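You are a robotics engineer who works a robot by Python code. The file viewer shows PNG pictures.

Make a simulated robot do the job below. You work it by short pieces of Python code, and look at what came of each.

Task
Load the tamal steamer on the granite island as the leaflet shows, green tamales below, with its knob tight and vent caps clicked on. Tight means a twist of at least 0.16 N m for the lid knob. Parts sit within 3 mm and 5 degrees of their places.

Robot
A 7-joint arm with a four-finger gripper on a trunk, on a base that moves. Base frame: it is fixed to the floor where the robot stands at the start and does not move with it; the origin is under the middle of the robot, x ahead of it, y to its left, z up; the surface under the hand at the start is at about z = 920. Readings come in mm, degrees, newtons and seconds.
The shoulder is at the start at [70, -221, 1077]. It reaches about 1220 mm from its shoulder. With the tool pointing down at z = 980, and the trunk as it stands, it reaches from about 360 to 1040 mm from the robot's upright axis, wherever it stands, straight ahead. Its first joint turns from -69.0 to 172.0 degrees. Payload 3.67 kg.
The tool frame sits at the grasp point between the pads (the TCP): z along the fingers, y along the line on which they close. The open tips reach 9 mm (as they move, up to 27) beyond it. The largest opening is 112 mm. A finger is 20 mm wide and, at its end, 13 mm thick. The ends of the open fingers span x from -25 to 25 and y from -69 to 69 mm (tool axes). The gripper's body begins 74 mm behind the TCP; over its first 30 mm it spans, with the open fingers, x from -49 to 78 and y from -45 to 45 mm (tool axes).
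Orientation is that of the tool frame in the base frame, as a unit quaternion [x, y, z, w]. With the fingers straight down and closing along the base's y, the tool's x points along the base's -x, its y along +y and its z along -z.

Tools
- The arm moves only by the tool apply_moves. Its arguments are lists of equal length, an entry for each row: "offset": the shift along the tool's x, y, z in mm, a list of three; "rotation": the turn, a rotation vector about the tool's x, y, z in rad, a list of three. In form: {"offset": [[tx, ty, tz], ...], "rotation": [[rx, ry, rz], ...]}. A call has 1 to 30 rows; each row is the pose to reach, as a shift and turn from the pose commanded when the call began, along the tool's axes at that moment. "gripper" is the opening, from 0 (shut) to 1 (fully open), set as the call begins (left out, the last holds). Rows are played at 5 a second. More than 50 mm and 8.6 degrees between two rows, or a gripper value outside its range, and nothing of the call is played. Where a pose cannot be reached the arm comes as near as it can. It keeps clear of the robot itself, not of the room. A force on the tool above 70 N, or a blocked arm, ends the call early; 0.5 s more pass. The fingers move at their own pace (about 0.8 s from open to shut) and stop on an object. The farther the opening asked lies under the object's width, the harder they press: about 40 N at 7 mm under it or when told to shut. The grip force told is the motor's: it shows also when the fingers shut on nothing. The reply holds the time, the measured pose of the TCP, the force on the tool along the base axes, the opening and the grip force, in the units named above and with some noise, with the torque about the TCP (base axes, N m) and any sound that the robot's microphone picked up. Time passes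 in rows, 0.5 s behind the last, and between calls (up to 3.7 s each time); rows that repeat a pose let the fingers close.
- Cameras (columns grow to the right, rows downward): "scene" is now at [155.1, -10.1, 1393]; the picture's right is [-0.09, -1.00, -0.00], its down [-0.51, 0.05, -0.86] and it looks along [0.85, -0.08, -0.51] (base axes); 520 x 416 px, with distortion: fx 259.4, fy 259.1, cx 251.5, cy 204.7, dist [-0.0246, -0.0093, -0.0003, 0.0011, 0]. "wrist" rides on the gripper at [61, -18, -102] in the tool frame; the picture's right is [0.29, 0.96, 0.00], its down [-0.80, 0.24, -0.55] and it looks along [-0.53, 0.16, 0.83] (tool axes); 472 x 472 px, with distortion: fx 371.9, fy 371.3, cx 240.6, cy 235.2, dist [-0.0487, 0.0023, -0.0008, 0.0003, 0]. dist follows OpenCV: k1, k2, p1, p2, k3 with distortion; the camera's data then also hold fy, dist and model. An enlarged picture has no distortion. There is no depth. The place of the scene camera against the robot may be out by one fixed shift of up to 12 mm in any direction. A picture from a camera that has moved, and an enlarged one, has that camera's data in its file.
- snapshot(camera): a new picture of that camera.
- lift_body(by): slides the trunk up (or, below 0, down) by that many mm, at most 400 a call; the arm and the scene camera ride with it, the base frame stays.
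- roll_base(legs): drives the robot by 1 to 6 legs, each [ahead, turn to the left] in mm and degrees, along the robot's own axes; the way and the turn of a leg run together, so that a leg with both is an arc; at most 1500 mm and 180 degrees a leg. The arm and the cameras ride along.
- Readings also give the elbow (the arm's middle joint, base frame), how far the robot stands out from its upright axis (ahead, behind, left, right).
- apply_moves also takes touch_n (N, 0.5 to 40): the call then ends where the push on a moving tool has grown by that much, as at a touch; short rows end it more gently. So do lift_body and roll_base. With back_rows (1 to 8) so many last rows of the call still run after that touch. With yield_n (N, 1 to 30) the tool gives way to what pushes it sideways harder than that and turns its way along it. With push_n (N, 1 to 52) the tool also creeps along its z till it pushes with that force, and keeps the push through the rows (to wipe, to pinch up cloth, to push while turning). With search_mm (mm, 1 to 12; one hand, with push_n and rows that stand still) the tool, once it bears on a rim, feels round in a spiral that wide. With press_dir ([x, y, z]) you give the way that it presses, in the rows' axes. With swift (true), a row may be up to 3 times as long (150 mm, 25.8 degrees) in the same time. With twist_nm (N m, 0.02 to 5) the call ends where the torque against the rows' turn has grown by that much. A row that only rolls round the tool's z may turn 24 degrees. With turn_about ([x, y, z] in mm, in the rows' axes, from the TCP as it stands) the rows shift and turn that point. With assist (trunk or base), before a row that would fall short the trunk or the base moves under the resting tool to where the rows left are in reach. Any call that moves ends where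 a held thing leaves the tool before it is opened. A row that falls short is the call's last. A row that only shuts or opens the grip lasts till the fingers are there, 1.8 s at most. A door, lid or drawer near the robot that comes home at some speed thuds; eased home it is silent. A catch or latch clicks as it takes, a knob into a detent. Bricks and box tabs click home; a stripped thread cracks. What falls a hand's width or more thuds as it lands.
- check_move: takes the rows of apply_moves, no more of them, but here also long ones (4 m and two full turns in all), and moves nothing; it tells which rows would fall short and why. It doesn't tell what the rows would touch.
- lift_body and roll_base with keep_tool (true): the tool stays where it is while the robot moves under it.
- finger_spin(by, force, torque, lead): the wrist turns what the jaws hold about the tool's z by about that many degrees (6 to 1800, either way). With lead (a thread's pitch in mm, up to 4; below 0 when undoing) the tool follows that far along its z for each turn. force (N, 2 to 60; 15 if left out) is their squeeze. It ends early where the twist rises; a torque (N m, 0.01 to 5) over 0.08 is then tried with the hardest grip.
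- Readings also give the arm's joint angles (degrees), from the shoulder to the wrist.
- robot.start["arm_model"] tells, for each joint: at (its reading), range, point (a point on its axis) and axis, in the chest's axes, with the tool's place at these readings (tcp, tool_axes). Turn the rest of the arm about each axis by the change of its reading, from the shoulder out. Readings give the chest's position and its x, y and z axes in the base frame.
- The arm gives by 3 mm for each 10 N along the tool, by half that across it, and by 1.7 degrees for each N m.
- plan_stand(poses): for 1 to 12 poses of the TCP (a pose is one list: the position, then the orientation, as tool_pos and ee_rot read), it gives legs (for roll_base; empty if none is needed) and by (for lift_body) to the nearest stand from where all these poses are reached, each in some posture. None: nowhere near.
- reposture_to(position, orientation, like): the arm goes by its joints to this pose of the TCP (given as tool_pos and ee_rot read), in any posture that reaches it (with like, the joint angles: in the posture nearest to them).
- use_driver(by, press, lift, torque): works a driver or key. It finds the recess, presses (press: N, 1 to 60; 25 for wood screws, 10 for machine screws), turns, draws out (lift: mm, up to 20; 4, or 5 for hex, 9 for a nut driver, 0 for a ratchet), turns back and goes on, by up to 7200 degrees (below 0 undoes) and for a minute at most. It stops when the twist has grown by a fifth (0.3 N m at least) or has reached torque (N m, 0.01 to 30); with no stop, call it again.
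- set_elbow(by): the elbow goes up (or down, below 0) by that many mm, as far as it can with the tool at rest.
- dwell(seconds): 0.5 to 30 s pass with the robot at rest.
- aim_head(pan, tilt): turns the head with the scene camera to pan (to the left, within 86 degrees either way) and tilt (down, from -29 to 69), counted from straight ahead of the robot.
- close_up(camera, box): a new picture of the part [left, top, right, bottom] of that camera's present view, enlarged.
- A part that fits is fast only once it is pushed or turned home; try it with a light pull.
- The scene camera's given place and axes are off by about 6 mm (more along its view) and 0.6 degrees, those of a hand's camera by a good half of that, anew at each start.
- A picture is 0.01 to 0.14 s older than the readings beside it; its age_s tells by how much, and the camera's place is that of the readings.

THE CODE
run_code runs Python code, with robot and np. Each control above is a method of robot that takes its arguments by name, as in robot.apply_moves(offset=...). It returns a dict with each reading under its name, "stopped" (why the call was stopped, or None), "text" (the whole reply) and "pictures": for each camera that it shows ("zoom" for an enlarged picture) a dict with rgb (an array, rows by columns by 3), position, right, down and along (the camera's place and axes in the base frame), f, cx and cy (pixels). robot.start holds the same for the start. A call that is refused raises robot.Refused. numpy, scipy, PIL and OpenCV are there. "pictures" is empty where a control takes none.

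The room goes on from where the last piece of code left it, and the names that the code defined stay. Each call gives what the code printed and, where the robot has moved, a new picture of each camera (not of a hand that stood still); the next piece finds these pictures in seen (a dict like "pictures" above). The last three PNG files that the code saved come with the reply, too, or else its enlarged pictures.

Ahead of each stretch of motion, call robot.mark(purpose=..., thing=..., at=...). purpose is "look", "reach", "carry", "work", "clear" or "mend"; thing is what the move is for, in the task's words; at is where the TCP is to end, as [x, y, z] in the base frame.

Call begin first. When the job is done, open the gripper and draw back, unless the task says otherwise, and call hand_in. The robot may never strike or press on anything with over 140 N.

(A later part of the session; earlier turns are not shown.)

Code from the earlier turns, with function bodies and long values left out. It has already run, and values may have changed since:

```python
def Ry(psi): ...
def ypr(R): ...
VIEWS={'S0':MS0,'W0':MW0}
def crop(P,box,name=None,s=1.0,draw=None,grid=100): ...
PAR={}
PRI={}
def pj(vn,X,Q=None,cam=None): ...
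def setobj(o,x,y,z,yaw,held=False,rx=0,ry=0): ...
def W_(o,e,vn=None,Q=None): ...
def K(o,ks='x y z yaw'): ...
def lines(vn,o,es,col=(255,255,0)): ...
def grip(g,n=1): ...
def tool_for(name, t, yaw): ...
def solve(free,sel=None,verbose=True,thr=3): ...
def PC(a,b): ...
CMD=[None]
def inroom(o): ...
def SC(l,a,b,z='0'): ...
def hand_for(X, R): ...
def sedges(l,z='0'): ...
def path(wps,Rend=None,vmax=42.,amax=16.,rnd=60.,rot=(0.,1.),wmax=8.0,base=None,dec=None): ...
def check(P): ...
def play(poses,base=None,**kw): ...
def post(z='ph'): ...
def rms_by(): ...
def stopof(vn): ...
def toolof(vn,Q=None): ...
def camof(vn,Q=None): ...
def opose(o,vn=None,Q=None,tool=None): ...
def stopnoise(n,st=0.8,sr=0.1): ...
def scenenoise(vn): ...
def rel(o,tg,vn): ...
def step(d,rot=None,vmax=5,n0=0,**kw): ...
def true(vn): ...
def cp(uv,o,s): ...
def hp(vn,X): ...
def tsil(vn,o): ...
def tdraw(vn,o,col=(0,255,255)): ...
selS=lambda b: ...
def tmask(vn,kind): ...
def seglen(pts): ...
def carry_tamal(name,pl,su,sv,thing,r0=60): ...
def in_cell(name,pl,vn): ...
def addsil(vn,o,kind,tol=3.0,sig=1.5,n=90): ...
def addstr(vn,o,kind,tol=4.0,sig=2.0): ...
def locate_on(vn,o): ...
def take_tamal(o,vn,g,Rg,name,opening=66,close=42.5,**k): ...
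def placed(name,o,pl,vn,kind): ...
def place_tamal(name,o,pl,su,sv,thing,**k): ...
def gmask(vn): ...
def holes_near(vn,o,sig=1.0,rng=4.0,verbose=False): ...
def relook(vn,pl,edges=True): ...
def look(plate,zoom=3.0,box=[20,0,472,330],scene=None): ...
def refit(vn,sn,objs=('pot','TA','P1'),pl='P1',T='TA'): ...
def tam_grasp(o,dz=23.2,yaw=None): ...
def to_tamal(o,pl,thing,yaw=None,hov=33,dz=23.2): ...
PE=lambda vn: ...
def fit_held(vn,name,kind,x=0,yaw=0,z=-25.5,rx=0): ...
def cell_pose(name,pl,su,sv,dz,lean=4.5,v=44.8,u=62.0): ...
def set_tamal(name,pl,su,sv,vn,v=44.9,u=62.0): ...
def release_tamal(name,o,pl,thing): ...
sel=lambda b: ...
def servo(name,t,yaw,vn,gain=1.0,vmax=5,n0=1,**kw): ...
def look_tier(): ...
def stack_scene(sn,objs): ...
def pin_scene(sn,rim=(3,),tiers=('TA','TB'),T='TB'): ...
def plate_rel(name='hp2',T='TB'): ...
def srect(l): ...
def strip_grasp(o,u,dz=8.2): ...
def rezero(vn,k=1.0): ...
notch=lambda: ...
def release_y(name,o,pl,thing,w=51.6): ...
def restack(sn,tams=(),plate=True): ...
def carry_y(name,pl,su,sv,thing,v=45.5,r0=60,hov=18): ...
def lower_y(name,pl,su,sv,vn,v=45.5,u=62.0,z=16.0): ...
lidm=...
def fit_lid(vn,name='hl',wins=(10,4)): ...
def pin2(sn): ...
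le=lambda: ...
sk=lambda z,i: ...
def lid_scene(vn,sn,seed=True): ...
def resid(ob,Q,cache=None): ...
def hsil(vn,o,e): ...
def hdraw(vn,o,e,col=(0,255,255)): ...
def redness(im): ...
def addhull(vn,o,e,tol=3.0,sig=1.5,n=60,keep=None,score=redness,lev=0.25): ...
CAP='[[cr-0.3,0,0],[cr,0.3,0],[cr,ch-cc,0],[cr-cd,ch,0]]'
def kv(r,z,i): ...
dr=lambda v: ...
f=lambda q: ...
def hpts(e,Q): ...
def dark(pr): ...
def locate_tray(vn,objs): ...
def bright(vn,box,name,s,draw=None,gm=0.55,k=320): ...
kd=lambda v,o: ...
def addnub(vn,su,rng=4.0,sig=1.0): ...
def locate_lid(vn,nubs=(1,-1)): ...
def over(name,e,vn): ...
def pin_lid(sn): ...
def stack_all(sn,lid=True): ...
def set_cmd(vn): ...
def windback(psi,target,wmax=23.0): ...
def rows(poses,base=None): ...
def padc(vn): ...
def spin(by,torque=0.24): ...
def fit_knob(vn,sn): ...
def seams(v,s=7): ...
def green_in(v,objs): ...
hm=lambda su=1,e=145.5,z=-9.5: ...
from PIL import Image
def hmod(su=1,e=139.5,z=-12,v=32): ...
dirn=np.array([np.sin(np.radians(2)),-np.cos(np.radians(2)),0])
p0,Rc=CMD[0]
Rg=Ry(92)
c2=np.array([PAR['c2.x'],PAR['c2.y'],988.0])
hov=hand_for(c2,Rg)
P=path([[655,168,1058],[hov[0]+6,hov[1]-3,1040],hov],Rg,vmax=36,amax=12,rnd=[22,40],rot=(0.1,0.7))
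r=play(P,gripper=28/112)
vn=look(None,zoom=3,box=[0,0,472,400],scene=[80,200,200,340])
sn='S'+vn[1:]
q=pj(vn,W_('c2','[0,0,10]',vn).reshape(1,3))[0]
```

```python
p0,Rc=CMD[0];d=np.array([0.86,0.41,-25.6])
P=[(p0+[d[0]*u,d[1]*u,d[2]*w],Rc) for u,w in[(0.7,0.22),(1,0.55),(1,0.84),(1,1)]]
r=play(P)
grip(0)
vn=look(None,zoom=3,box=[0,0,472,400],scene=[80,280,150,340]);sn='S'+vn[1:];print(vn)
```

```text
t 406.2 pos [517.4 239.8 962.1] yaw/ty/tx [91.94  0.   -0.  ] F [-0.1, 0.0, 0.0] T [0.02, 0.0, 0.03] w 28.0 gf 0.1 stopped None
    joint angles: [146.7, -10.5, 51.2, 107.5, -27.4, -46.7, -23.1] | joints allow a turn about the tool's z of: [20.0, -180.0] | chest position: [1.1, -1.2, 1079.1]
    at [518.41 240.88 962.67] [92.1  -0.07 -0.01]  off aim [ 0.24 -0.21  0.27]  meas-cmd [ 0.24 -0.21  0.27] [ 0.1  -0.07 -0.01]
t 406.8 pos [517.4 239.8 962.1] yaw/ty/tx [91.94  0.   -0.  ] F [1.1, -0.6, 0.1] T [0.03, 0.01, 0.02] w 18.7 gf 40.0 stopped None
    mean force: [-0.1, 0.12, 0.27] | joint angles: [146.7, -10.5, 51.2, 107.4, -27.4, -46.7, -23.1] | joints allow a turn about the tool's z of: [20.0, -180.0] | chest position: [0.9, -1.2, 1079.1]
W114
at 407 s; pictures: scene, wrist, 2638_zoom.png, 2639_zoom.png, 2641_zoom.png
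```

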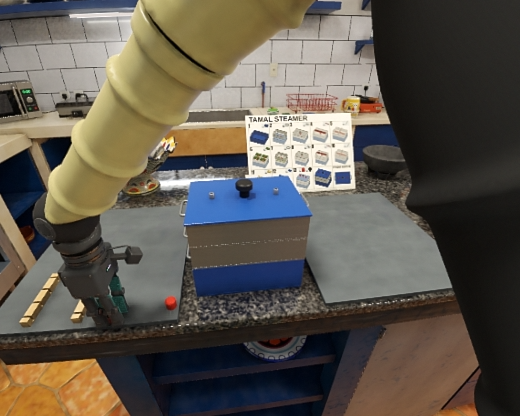

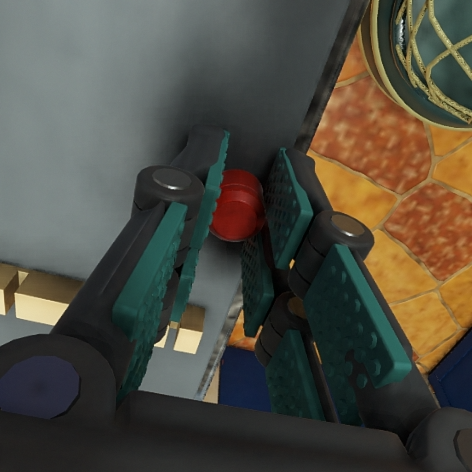

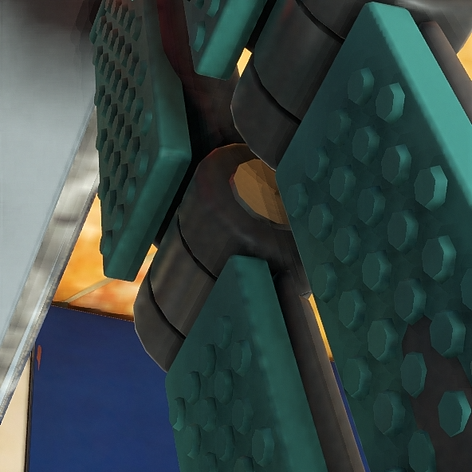

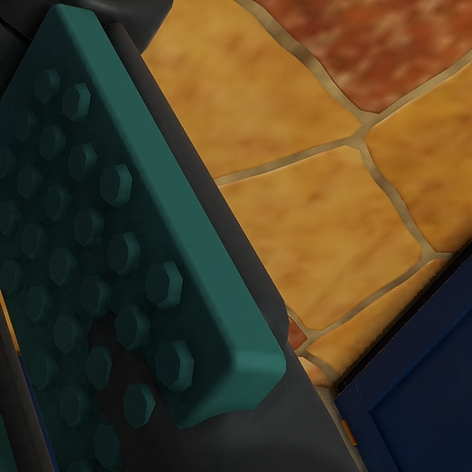

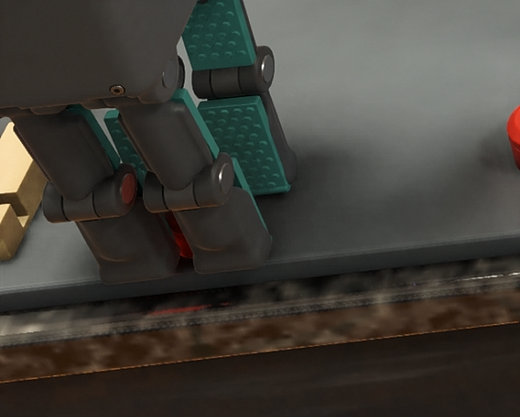

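```python
def fitcap(o,vn,z0,free='x y z'):
    for k,s in dict(x=1.5,y=1.5,z=1.0,rx=2,ry=2).items():PRI[f'{o}.{k}']=(dict(x=0.48,y=0.88,z=z0,rx=0,ry=0)[k],s)
    sel=lambda b:b['o']==o and b['vn']==vn
    keep=lambda u,c:not(c[1]>c[0]+6 and c[2]>c[0]+3)
    m=gmask(vn)
    for tol in(2.5,1.2,0.6):
        n=addhull(vn,o,CAP,tol=tol,sig=1.5,n=90,keep=keep);solve(K(o,free),sel,verbose=tol<1)
    print(n)
setobj('hc2',0.48,0.88,-30.5,0,True)
q=pj(vn,W_('hc2','[0,0,10]',vn).reshape(1,3))[0]
bright(vn,[q[0]-200,q[1]-200,q[0]+200,q[1]+200],'a.png',2.5,hdraw(vn,'hc2',CAP),gm=0.6,k=350)
```

```text
a.png origin 535 450 scale 2.5 (1000, 1000, 3)
at 407 s; pictures: a.png
```

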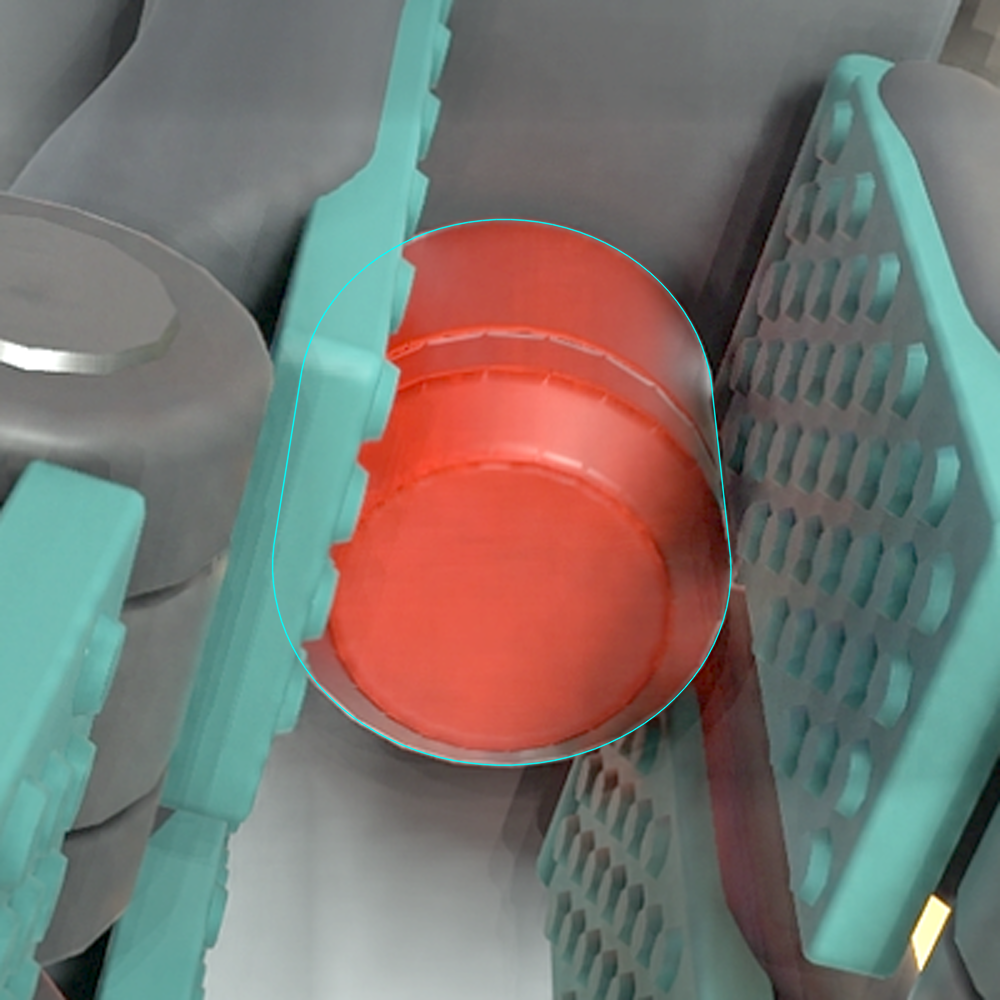

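```python
fitcap('hc2',vn,-30.5)
nubR=W_('LD','[-vy,0,vh]').reshape(3);nubL=W_('LD','[vy,0,vh]').reshape(3);print(nubR,nubL)
pt,Rt=tool_for('hc2',nubR+[0,12,24],92);print(pt,ypr(Rt))
p0=CMD[0][0]
P=path([[p0[0]+2,p0[1]-2,1035],[565,155,1208],[pt[0]-8,-45,1210],pt],Rt,vmax=44,amax=14,rnd=[40,70,35],rot=(0.1,0.7))
for p,R in P:print(p.round(1),ypr(R))
check(P)
```

```text
hc2.x=0.29±0.15  hc2.y=0.83±0.08  hc2.z=-30.06±0.28
n 1 rms 3.8
   big W114 hc2 H [[cr-0.3,0,0],[cr,0.3,0],[cr,ch-cc,0],[cr-cd,ch,0]] [ 1.21  0.74  0.23  0.23 -1.78 -2.78  0.21  3.18  0.17  0.16  0.64 -0.37  0.13  0.12 -0.41  0.09  0.07 -0.44 -0.46  0.03 -0.48 -0.07 -0.05 -0.05 -0.03 -0.02
 -0.02 -0.    0.01  0.04  0.03  0.06  0.08  0.08  0.11  0.13 -0.38  0.14 -0.35 -2.8   0.2   2.2   3.2   0.2  -3.8  -2.3 ]
46
[ 666.07 -107.63 1131.92] [ 659.73   32.98 1131.9 ]
[ 666.9   -95.89 1185.98] [92.  0. -0.]
[518.4 240.9 969.3] [92.  0. -0.]
[518.9 240.3 990.1] [92.  0. -0.]
[ 521.   237.1 1024.5] [92.  0. -0.]
[ 528.1  224.2 1065.4] [92.  0. -0.]
[ 538.   205.7 1103.6] [92.  0. -0.]
[ 547.8  187.2 1141.8] [92.  0. -0.]
[ 559.5  164.7 1177.1] [92.  0. -0.]
[ 575.5  132.1 1200.6] [92.  0. -0.]
[ 593.8   93.6 1208.6] [92.  0. -0.]
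[ 612.3   54.2 1209. ] [92.  0. -0.]
[ 630.9   14.7 1209.4] [92.  0. -0.]
[ 649.1  -24.8 1209.3] [92.  0. -0.]
[ 659.7  -56.4 1203.1] [92.  0. -0.]
[ 664.2  -78.5 1194.2] [92.  0. -0.]
[ 666.2  -91.5 1188. ] [92.  0. -0.]
[ 666.9  -95.9 1186. ] [92.  0. -0.]
16 rows: every row is in reach
at 407 s; pictures: scene, wrist
```

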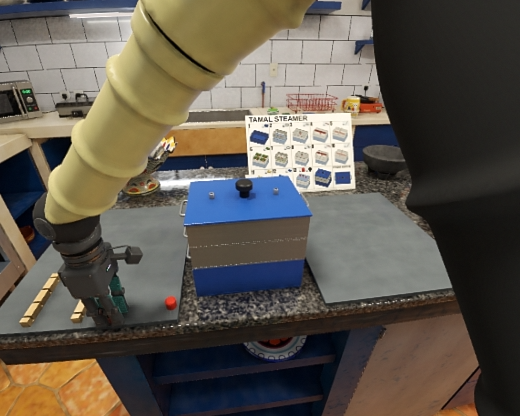

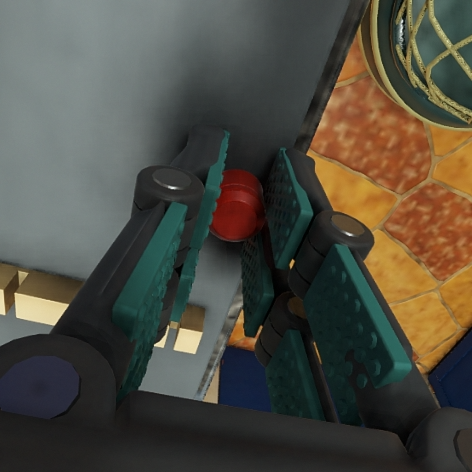

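```python
robot.mark(purpose='carry',thing='first vent cap',at=[666.9,-107.9,1150])
r=play(P)
vn=look(None,zoom=3,box=[0,0,472,400],scene=[165,150,335,300]);sn='S'+vn[1:];print(vn)
print(r['text'])
```

```text
t 410.3 pos [ 666.6  -96.1 1186.1] yaw/ty/tx [91.94 -0.08  0.08] F [0.0, 0.4, -0.1] T [0.01, -0.01, 0.0] w 18.7 gf 39.4 stopped None
    joint angles: [153.4, 23.6, 41.4, 101.2, -35.8, -75.1, -47.9] | joints allow a turn about the tool's z of: [180.0, -140.0] | chest position: [0.6, -0.9, 1080.1]
    at [ 668.09  -94.51 1186.25] [91.97 -0.1   0.08]  off aim [1.18 1.38 0.28]  meas-cmd [1.18 1.38 0.28] [-0.03 -0.1   0.08]
W115
time_s: 410.3
tool_pos: [666.6, -96.1, 1186.1]
ee_rot: [0.719, -0.695, 0.0, -0.001]
force: [0.0, 0.4, -0.1]
torque: [0.01, -0.01, 0.0]
width: 18.7
grasp_force: 39.4
joint angles: [153.4, 23.6, 41.4, 101.2, -35.8, -75.1, -47.9]
elbow: [311.9, -406.4, 1504.4]
joints allow a turn about the tool's z of: [180.0, -140.0]
trunk travel left (down, up): [-528.0, 312.0]
robot x, y, heading: [-0.4, -2.1, -0.1]
stands out: [728.0, 280.0, 300.0, 501.0]
chest position: [0.6, -0.9, 1080.1]
chest axes: [[1.0, 0.0, -0.0002], [0.0, 1.0, 0.0003], [0.0002, -0.0003, 1.0]]
head pan, tilt: [-5.4, 30.9]
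at 410 s; pictures: scene, wrist, 2667_zoom.png, 2668_zoom.png, 2669_zoom.png
```

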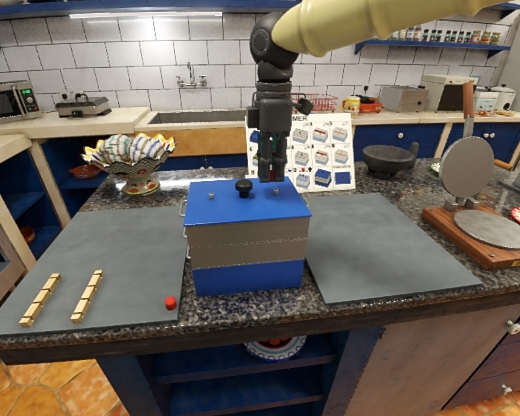

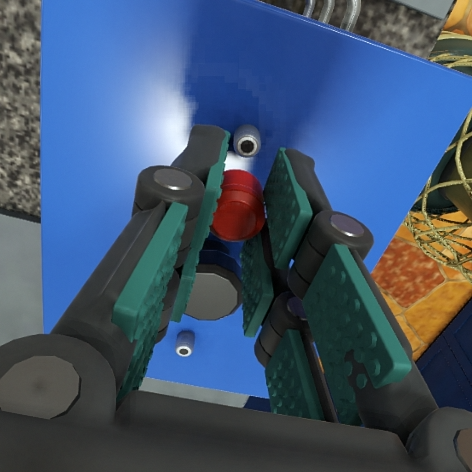

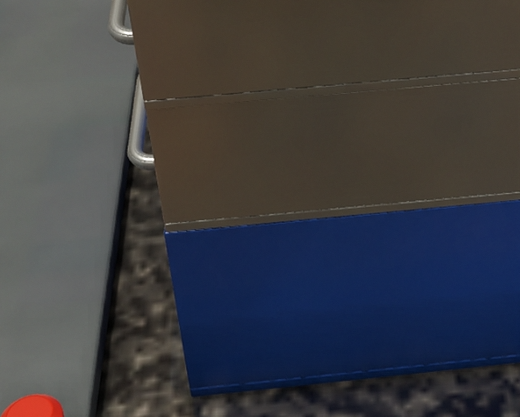

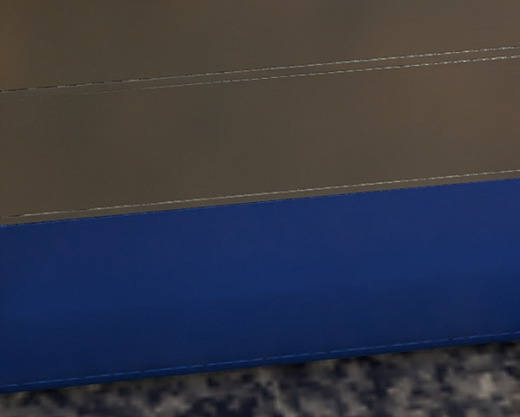

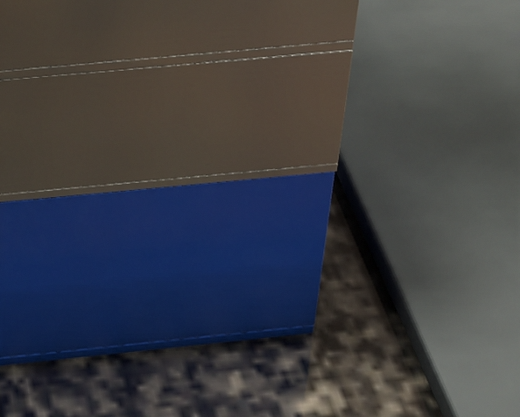

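```python
stack_all(sn)
locate_lid(vn)
def fitcap(o,vn,z0,free='x y z'):
    for k,s in dict(x=1.5,y=1.5,z=0.4,rx=2,ry=2).items():PRI[f'{o}.{k}']=(dict(x=0.48,y=0.88,z=z0,rx=0,ry=0)[k],s)
    sel=lambda b:b['o']==o and b['vn']==vn
    q=pj(vn,W_(o,'[0,0,10]',vn).reshape(1,3))[0]
    keep=lambda u,c:(u[0]-q[0])>-32-0.22*(u[1]-q[1])
    for tol in(2.5,1.2,0.6):
        n=addhull(vn,o,CAP,tol=tol,sig=1.5,n=90,keep=keep);solve(K(o,free),sel,verbose=tol<1,thr=6)
    print(n)
fitcap('hc2',vn,-30.5)
d=over('hc2','[-vy,0,vh]',vn)
q=pj(vn,W_('hc2','[0,0,10]',vn).reshape(1,3))[0]
D=hdraw(vn,'hc2',CAP)+lines(vn,'LD',lidm())
bright(vn,[q[0]-200,q[1]-300,q[0]+200,q[1]+150],'a.png',2.5,D,gm=0.7,k=300)
bright(vn,[0,0,1416,1200],'b.png',0.8,D,gm=0.8,k=280)
```

```text
n 4 rms 0.3
scene [1.04, 0.22, -0.65, -0.03, -0.0, 0.01]
TA minus pot [-0.44 -0.59 55.48] [-0.02  0.   -0.  ]
TB minus pot [ -0.1   -0.31 111.06] [ 0.04  0.   -0.  ]
[0.98, 0.97]
LD.x=662.87±0.36  LD.y=-37.55±0.11  LD.z=1119.45±0.18  LD.yaw=92.67±0.12  LD.rx=0.01±0.10  LD.ry=-0.05±0.07
n 6 rms 0.55
LD minus TB [0.71 0.48 5.42] [ 0.66 -0.05  0.01]
LD minus pot [  0.62   0.16 116.48] [ 0.7  -0.05  0.01]
nubs [0.98, 0.92] [-0.31, -1.21, -1.27, 0.02, -0.04, 0.04] [np.float64(0.6), np.float64(1.1), np.float64(0.3), np.float64(1.1), np.float64(1.0), np.float64(0.4)]
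true [ 667.78  -95.72 1184.98] [92.01 -0.14  0.11] true-cmd [ 0.87  0.18 -1.  ] [ 0.01 -0.14  0.11]
hc2.x=0.48±0.15  hc2.y=0.77±0.08  hc2.z=-30.34±0.28
n 1 rms 3.54
44
hc2 bottom minus [-vy,0,vh] [ 0.92 12.64 22.68] tilt [-0.14  0.11] 0.17
a.png origin 535 350 scale 2.5 (1125, 1000, 3)
b.png origin 0 0 scale 0.8 (960, 1133, 3)
at 410 s; pictures: a.png, b.png
```

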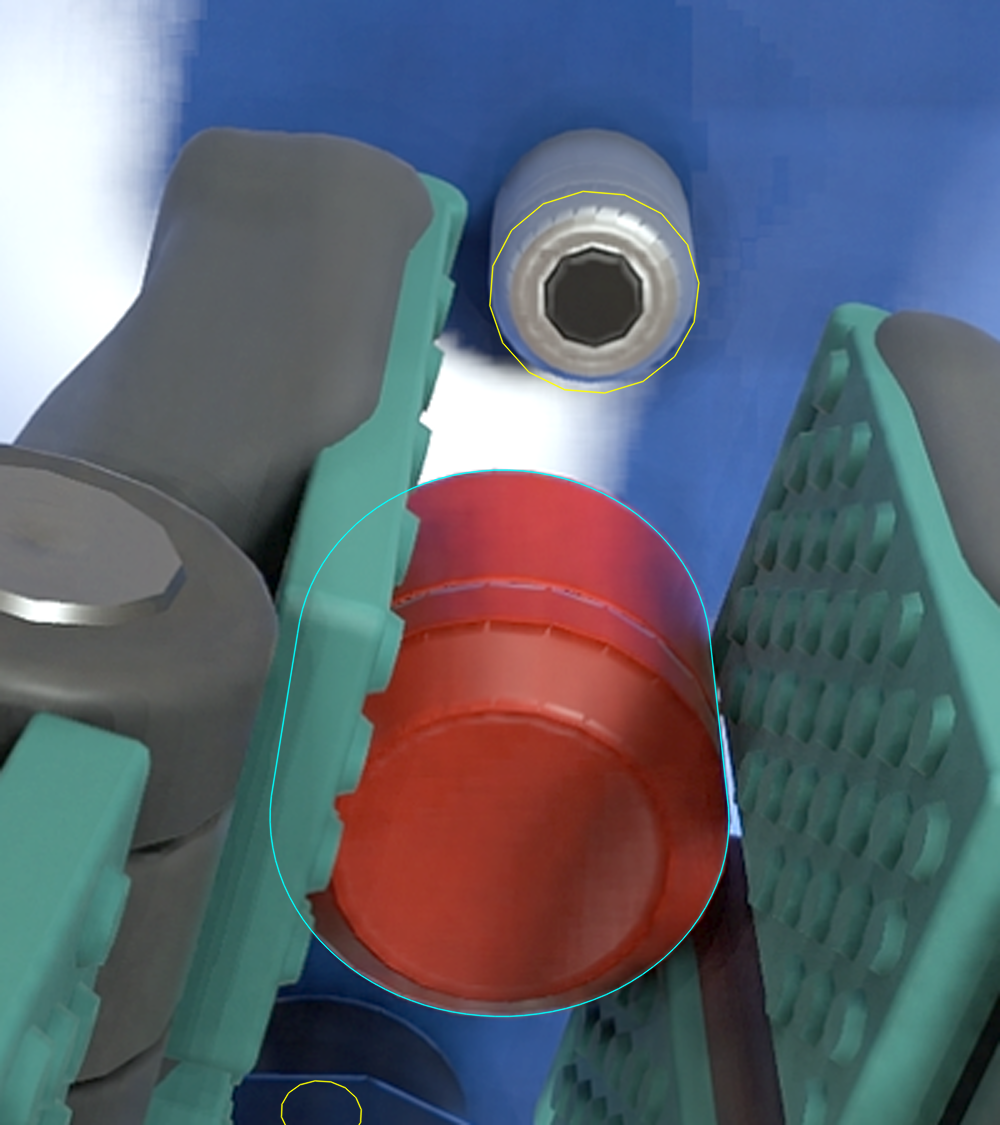

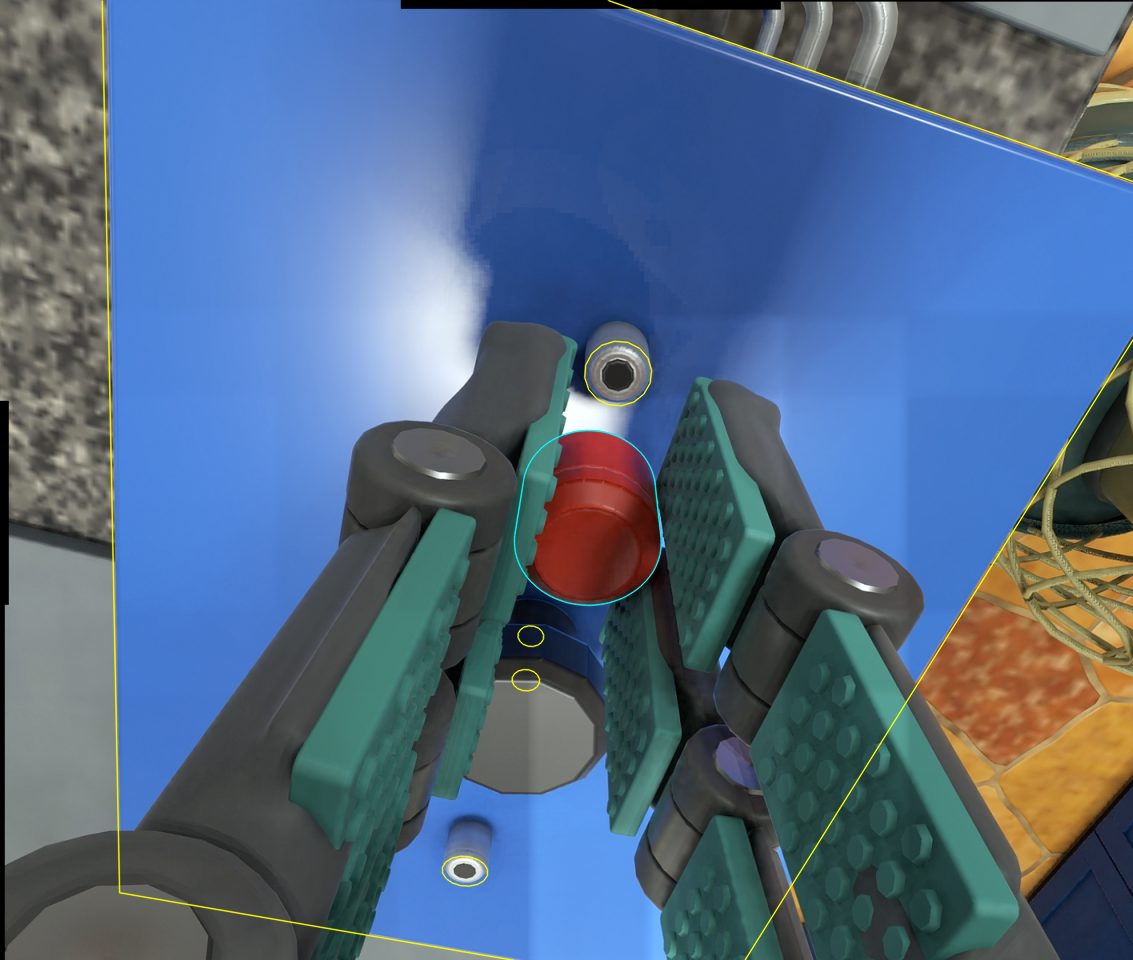

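```python
p0,Rc=CMD[0];dd=np.array([-0.92,-12.45,-19.7])
P=[(p0+[dd[0]*u,dd[1]*u,dd[2]*w],Rc) for u,w in[(0.3,0.15),(0.72,0.48),(0.95,0.8),(1,1)]]
r=play(P)
vn=look(None,zoom=3,box=[0,0,472,400],scene=[165,150,335,300]);sn='S'+vn[1:];print(vn)
locate_lid(vn,nubs=(1,))
d=over('hc2','[-vy,0,vh]',vn)
q=pj(vn,W_('hc2','[0,0,10]',vn).reshape(1,3))[0]
D=hdraw(vn,'hc2',CAP)+lines(vn,'LD',lidm())
bright(vn,[0,0,1416,1200],'b.png',0.8,D,gm=0.8,k=280)
q=pj(sn,W_('LD','[-vy,0,vh]',sn).reshape(1,3))[0]
bright(sn,[q[0]-80,q[1]-100,q[0]+80,q[1]+60],'a.png',5,None,gm=0.7,k=300)
```

```text
t 411.4 pos [ 666.1 -107.4 1167.1] yaw/ty/tx [91.78  0.   -0.  ] F [-0.2, 0.6, -0.3] T [-0.03, 0.0, -0.03] w 18.7 gf 39.8 stopped None
    joint angles: [153.1, 24.6, 40.1, 103.0, -37.0, -73.4, -48.0] | joints allow a turn about the tool's z of: [180.0, -140.0] | chest position: [0.8, -0.9, 1080.1]
    at [ 666.64 -108.48 1165.86] [91.93 -0.1   0.09]  off aim [ 0.65 -0.14 -0.41]  meas-cmd [ 0.65 -0.14 -0.41] [-0.07 -0.1   0.09]
W116
nubs [0.98] [0.33, -0.43, -0.49, -0.03, -0.03, 0.08] [np.float64(0.4), np.float64(0.9), np.float64(0.5), np.float64(0.4)]
true [ 666.97 -108.9  1165.37] [92.01 -0.13  0.06] true-cmd [ 0.99 -0.56 -0.91] [ 0.01 -0.13  0.06]
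hc2 bottom minus [-vy,0,vh] [ 0.11 -0.57  3.06] tilt [-0.13  0.06] 0.14
b.png origin 0 0 scale 0.8 (960, 1133, 3)
a.png origin 591 139 scale 5 (800, 800, 3)
at 411 s; pictures: scene, wrist, b.png, a.png
```

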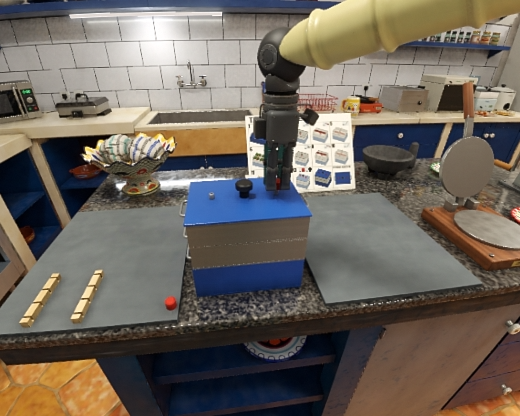

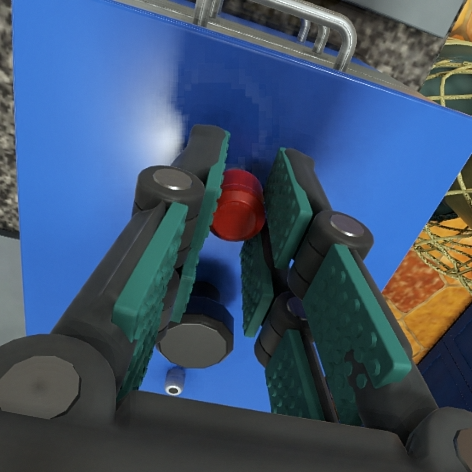

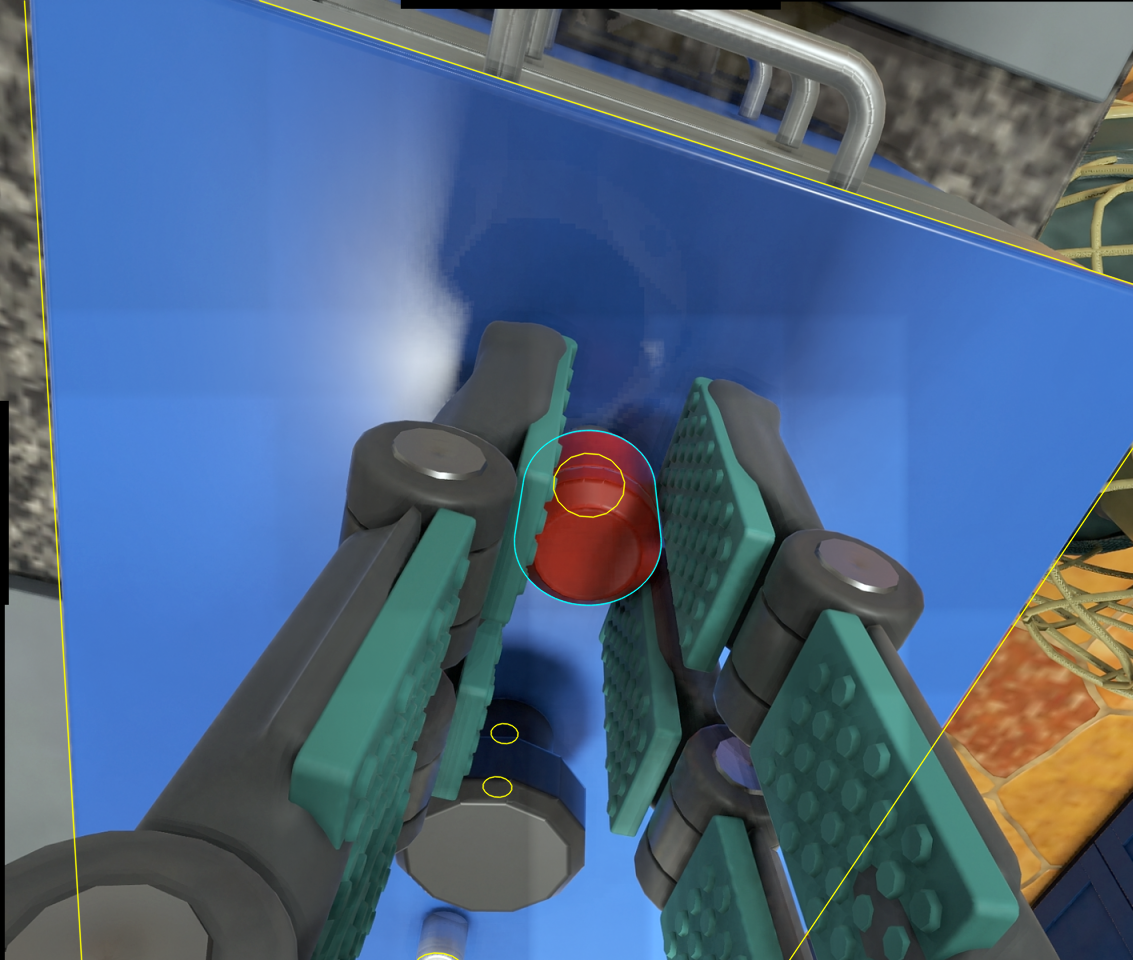

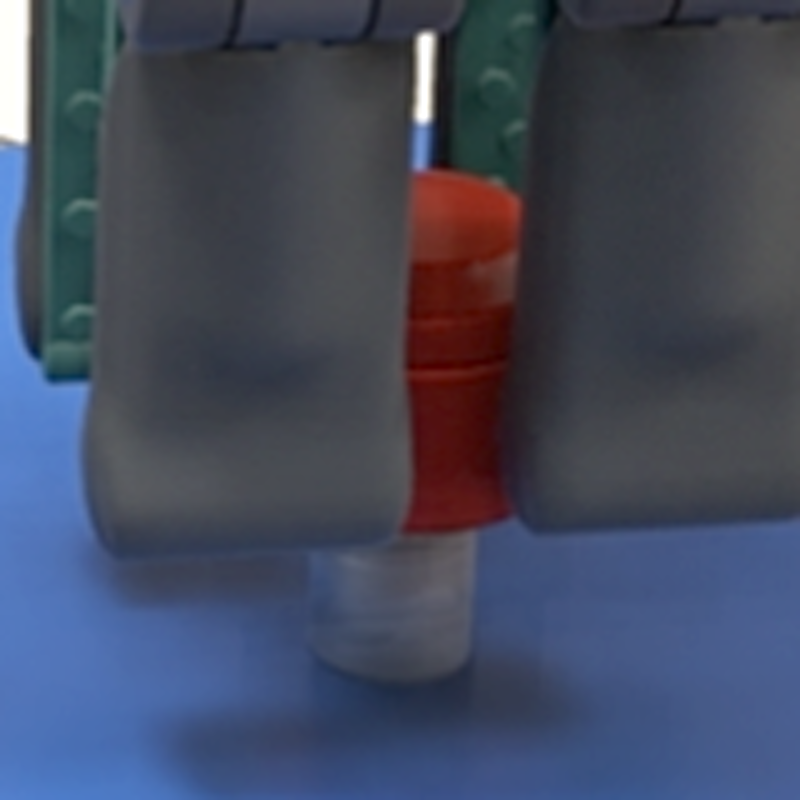

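```python
p0,Rc=CMD[0]
P=[(p0+[-0.1,0.65,-z],Rc) for z in(1.2,3,5.2,7.6,10,12.4,14.6,16.6,18.4,20,21.5,23)]
robot.mark(purpose='work',thing='first vent cap',at=[666.9,-108.3,1149.8])
r=play(P,touch_n=18)
print(r['text'])
vn=look(None,zoom=3,box=[0,0,472,400],scene=[165,150,335,300]);sn='S'+vn[1:];print(vn)
locate_lid(vn,nubs=())
fitcap('hc2',vn,-30.3)
d=over('hc2','[-vy,0,vh]',vn)
D=hdraw(vn,'hc2',CAP)+lines(vn,'LD',lidm())
bright(vn,[0,0,1416,1200],'b.png',0.8,D,gm=0.8,k=280)
q=pj(sn,W_('LD','[-vy,0,vh]',sn).reshape(1,3))[0]
bright(sn,[q[0]-80,q[1]-100,q[0]+80,q[1]+60],'a.png',5,None,gm=0.7,k=300)
```

```text
t 414.7 pos [ 665.7 -108.5 1152.9] yaw/ty/tx [91.94 -0.24  0.09] F [0.9, 0.8, 1.0] T [0.03, -0.09, -0.04] w 18.7 gf 39.2 stopped stopped in row 12: the force on the tool changed by as much as was asked; the commanded pose now lies on the row's line, as far along as the tool got
    joint angles: [152.5, 24.8, 40.0, 104.1, -37.9, -72.0, -47.3] | joints allow a turn about the tool's z of: [180.0, -140.0] | chest position: [-0.6, -0.4, 1079.4] | heard: snap | stopped in row 12: the force on the tool changed by as much as was asked; the commanded pose now lies on the row's line, as far along as the tool got
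    at [ 666.24 -108.49 1150.68] [91.98 -0.19  0.04]  off aim [ 0.36 -0.8   7.4 ]  meas-cmd [ 0.36 -0.8   0.  ] [-0.02 -0.19  0.04]
time_s: 414.7
tool_pos: [665.7, -108.5, 1152.9]
ee_rot: [0.719, -0.695, 0.001, -0.002]
force: [0.9, 0.8, 1.0]
torque: [0.03, -0.09, -0.04]
width: 18.7
grasp_force: 39.2
joint angles: [152.5, 24.8, 40.0, 104.1, -37.9, -72.0, -47.3]
elbow: [318.9, -419.1, 1494.3]
joints allow a turn about the tool's z of: [180.0, -140.0]
trunk travel left (down, up): [-528.0, 312.0]
robot x, y, heading: [-0.4, -2.1, -0.1]
stands out: [728.0, 280.0, 300.0, 512.0]
chest position: [-0.6, -0.4, 1079.4]
chest axes: [[1.0, 0.0, -0.0001], [0.0, 1.0, 0.0003], [0.0001, -0.0003, 1.0]]
head pan, tilt: [-5.4, 30.9]
heard: snap
stopped in row 12: the force on the tool changed by as much as was asked; the commanded pose now lies on the row's line, as far along as the tool got
W117
nubs [] [0.86, 0.28, -0.15, -0.0, -0.01, 0.03] [np.float64(0.5), np.float64(0.7), np.float64(0.2)]
true [ 667.1  -108.21 1150.53] [92.01 -0.2   0.04] true-cmd [ 1.22 -0.52 -0.15] [ 0.01 -0.2   0.04]
hc2.x=0.71±0.16  hc2.y=0.97±0.09  hc2.z=-31.32±0.31
n 1 rms 5.07
47
hc2 bottom minus [-vy,0,vh] [  0.07   0.33 -12.75] tilt [-0.2   0.04] 0.2
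b.png origin 0 0 scale 0.8 (960, 1133, 3)
a.png origin 591 136 scale 5 (800, 800, 3)
at 415 s; pictures: scene, wrist, b.png, a.png
```

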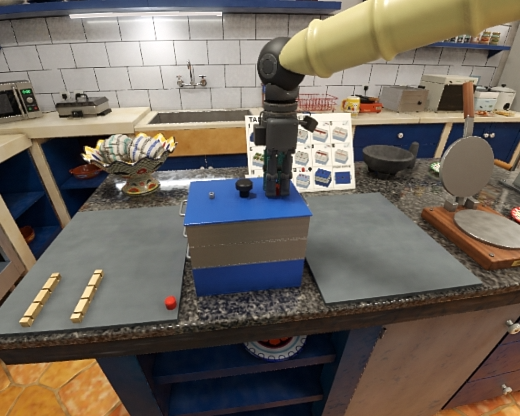

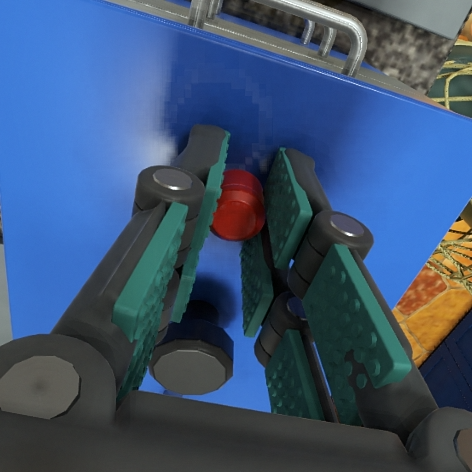

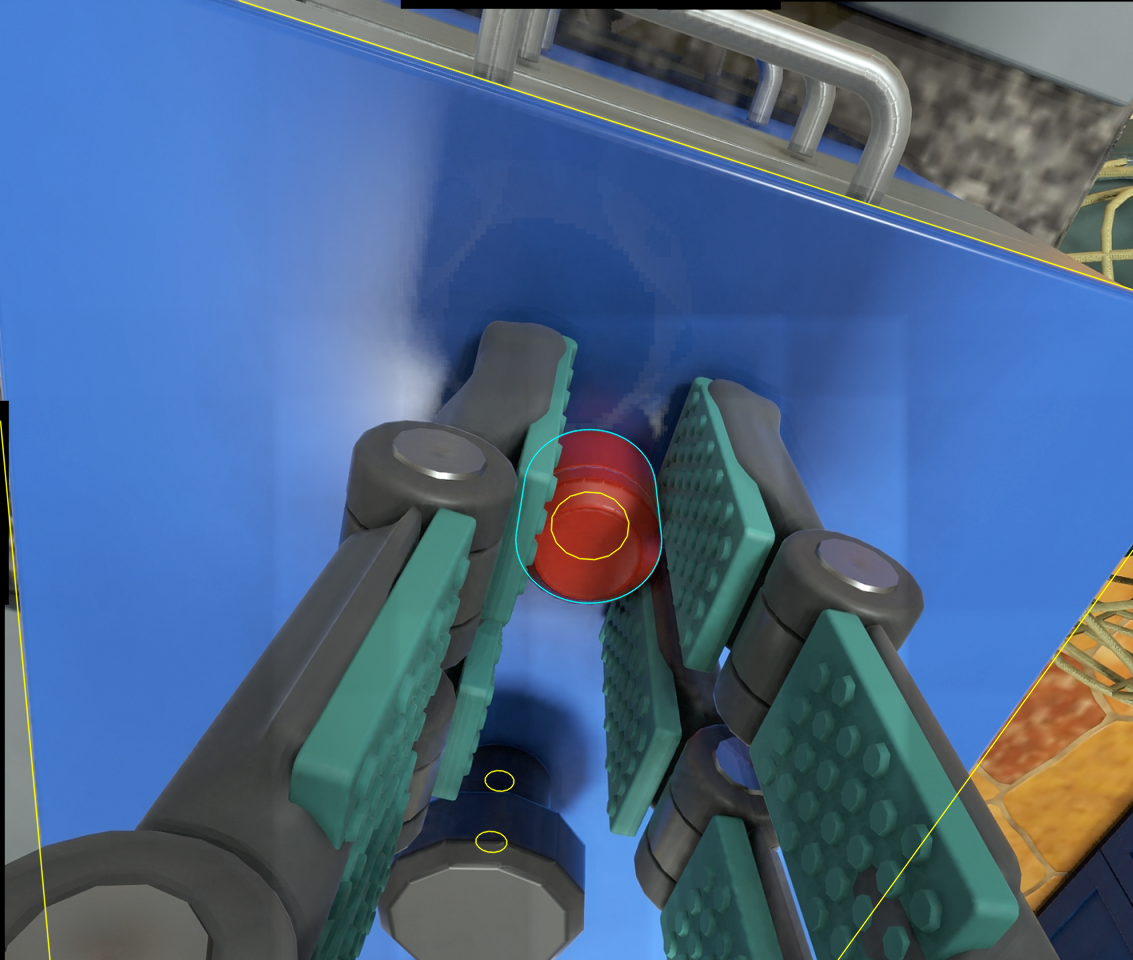

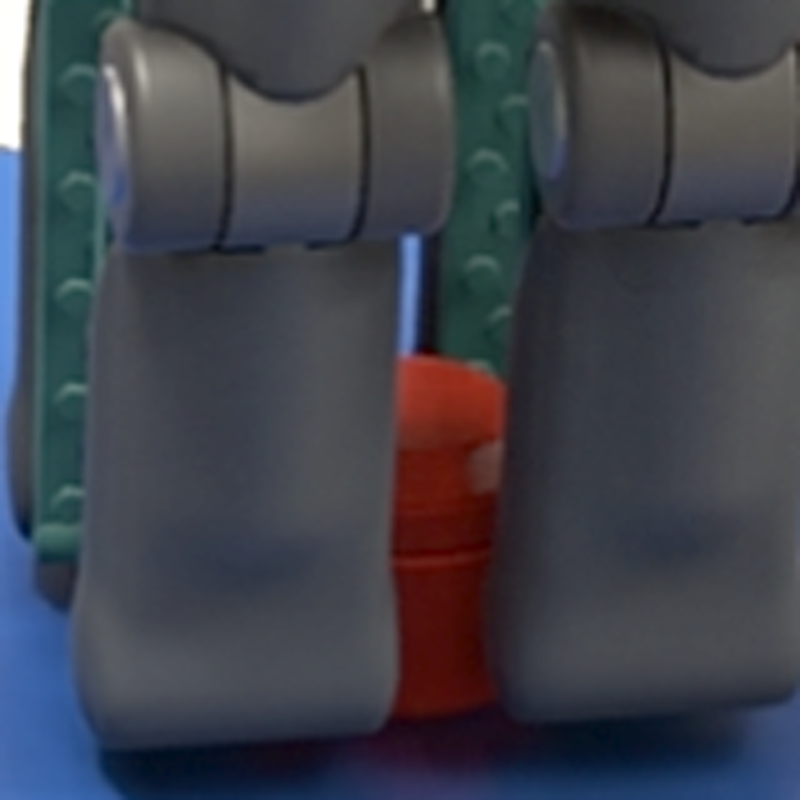

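```python
Rg=Ry(25)
c1=np.array([PAR['c1.x'],PAR['c1.y'],988.0]);hov=hand_for(c1,Rg);print(hov)
p0=CMD[0][0]
P=path([[p0[0],p0[1],1208],[hov[0]-2,hov[1]+18,1208],[hov[0]-4,hov[1]+10,1060],hov],Rg,vmax=44,amax=14,rnd=[25,70,30],rot=(0.1,0.68))
for p,R in P:print(p.round(1),ypr(R))
check(P)
```

```text
[538.13 127.75 988.  ]
[ 665.9 -107.7 1155.3] [92.  0. -0.]
[ 665.9 -107.7 1169.1] [92.  0. -0.]
[ 665.4 -106.8 1191.9] [92.  0. -0.]
[ 655.7  -87.8 1207.9] [89.42  0.   -0.  ]
[ 642.6  -62.1 1208. ] [84.19  0.   -0.  ]
[ 629.4  -36.4 1208. ] [77.97  0.   -0.  ]
[ 616.2  -10.7 1208. ] [71.01  0.   -0.  ]
[ 603.1   15.  1208. ] [63.6  0.  -0. ]
[ 589.9   40.7 1208. ] [56.  0. -0.]
[ 576.8   66.4 1208. ] [48.5  0.  -0. ]
[ 563.6   92.1 1207.6] [41.35  0.   -0.  ]
[ 550.7  116.8 1200.7] [34.84  0.   -0.  ]
[ 540.5  135.1 1181.5] [29.24  0.   -0.  ]
[ 535.9  141.9 1154. ] [25.  0. -0.]
[ 535.   141.3 1125.2] [25.  0. -0.]
[ 534.6  139.7 1096.4] [25.  0. -0.]
[ 534.5  137.8 1067.6] [25.  0. -0.]
[ 535.4  134.8 1038.9] [25.  0. -0.]
[ 536.5  131.7 1016.6] [25.  0. -0.]
[ 537.4  129.5 1000.7] [25.  0. -0.]
[538.  128.2 991.2] [25.  0. -0.]
[538.1 127.8 988. ] [25.  0. -0.]
22 rows: every row is in reach
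at 415 s; pictures: scene, wrist
```

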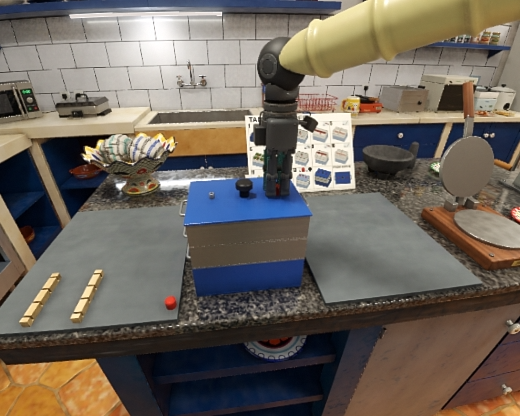

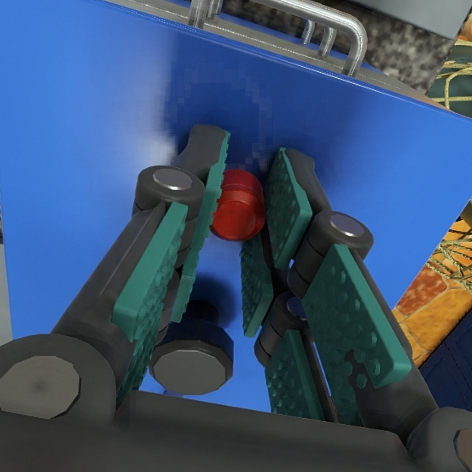

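```python
robot.mark(purpose='clear',thing='first vent cap',at=[float(p0[0]),float(p0[1]),1208])
grip(32/112)
hov2=hov+[-1.3,2.7,0]
P=path([[p0[0],p0[1],1208],[hov[0]-2,hov[1]+20,1208],[hov[0]-4,hov[1]+12,1060],hov2],Rg,vmax=44,amax=14,rnd=[25,70,30],rot=(0.1,0.68))
robot.mark(purpose='reach',thing='second vent cap',at=[float(hov[0]),float(hov[1]),961.4])
r=play(P)
vn=look(None,zoom=3,box=[0,0,472,400],scene=[110,150,335,330]);sn='S'+vn[1:];print(vn)
print(r['text'])
locate_tray(vn,['c1'])
print('pad centre - cap',padc(vn)-[PAR['c1.x'],PAR['c1.y'],PAR['c1.z']])
q=pj(vn,W_('c1','[0,0,10]',vn).reshape(1,3))[0]
bright(vn,[q[0]-200,q[1]-200,q[0]+200,q[1]+200],'a.png',2,hdraw(vn,'c1',CAP),gm=0.7,k=330)
crop(VIEWS[sn],[0,0,1400,1100],'b.png',0.9)
```

```text
t 415.3 pos [ 665.2 -108.4 1152.4] yaw/ty/tx [91.94 -0.08  0.08] F [0.2, -0.4, -0.5] T [-0.04, -0.01, -0.01] w 31.6 gf 0.0 stopped None
    mean force: [0.36, -0.22, 0.07] | joint angles: [152.5, 24.8, 40.0, 104.2, -37.9, -72.0, -47.2] | joints allow a turn about the tool's z of: [180.0, -140.0] | chest position: [-0.5, -0.4, 1079.6]
t 420.1 pos [536.3 131.4 986.8] yaw/ty/tx [24.82  0.   -0.  ] F [-0.9, 1.5, 0.5] T [0.02, 0.03, 0.0] w 31.6 gf 0.0 stopped None
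    joint angles: [152.2, -2.9, 43.7, 115.1, -24.4, -44.9, 33.9] | joints allow a turn about the tool's z of: [70.0, -240.0] | chest position: [-0.5, -0.1, 1079.9]
    at [536.35 131.21 986.95] [24.94 -0.12 -0.07]  off aim [-0.48  0.76 -1.05]  meas-cmd [-0.48  0.76 -1.05] [-0.06 -0.12 -0.07]
W118
time_s: 420.1
tool_pos: [536.3, 131.4, 986.8]
ee_rot: [-0.215, 0.977, 0.0, 0.0]
force: [-0.9, 1.5, 0.5]
torque: [0.02, 0.03, 0.0]
width: 31.6
grasp_force: 0.0
joint angles: [152.2, -2.9, 43.7, 115.1, -24.4, -44.9, 33.9]
elbow: [334.0, -168.3, 1526.3]
joints allow a turn about the tool's z of: [70.0, -240.0]
trunk travel left (down, up): [-528.0, 312.0]
robot x, y, heading: [-0.4, -2.1, -0.1]
stands out: [602.0, 280.0, 300.0, 300.0]
chest position: [-0.5, -0.1, 1079.9]
chest axes: [[1.0, 0.0, -0.0002], [0.0, 1.0, 0.0001], [0.0002, -0.0001, 1.0]]
head pan, tilt: [-5.4, 30.9]
[60] [-1.6, -0.61, 0.06, -0.01, 0.0, -0.0] [('c1', np.float64(0.6))]
true [534.75 130.59 987.01] [24.94 -0.12 -0.07] true-cmd [-2.09  0.14 -0.99] [-0.06 -0.12 -0.07]
pad centre - cap [-3.39  2.84 56.11]
a.png origin 508 366 scale 2 (800, 800, 3)
b.png origin 0 0 scale 0.9 (990, 1233, 3)
at 420 s; pictures: scene, wrist, a.png, b.png
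```

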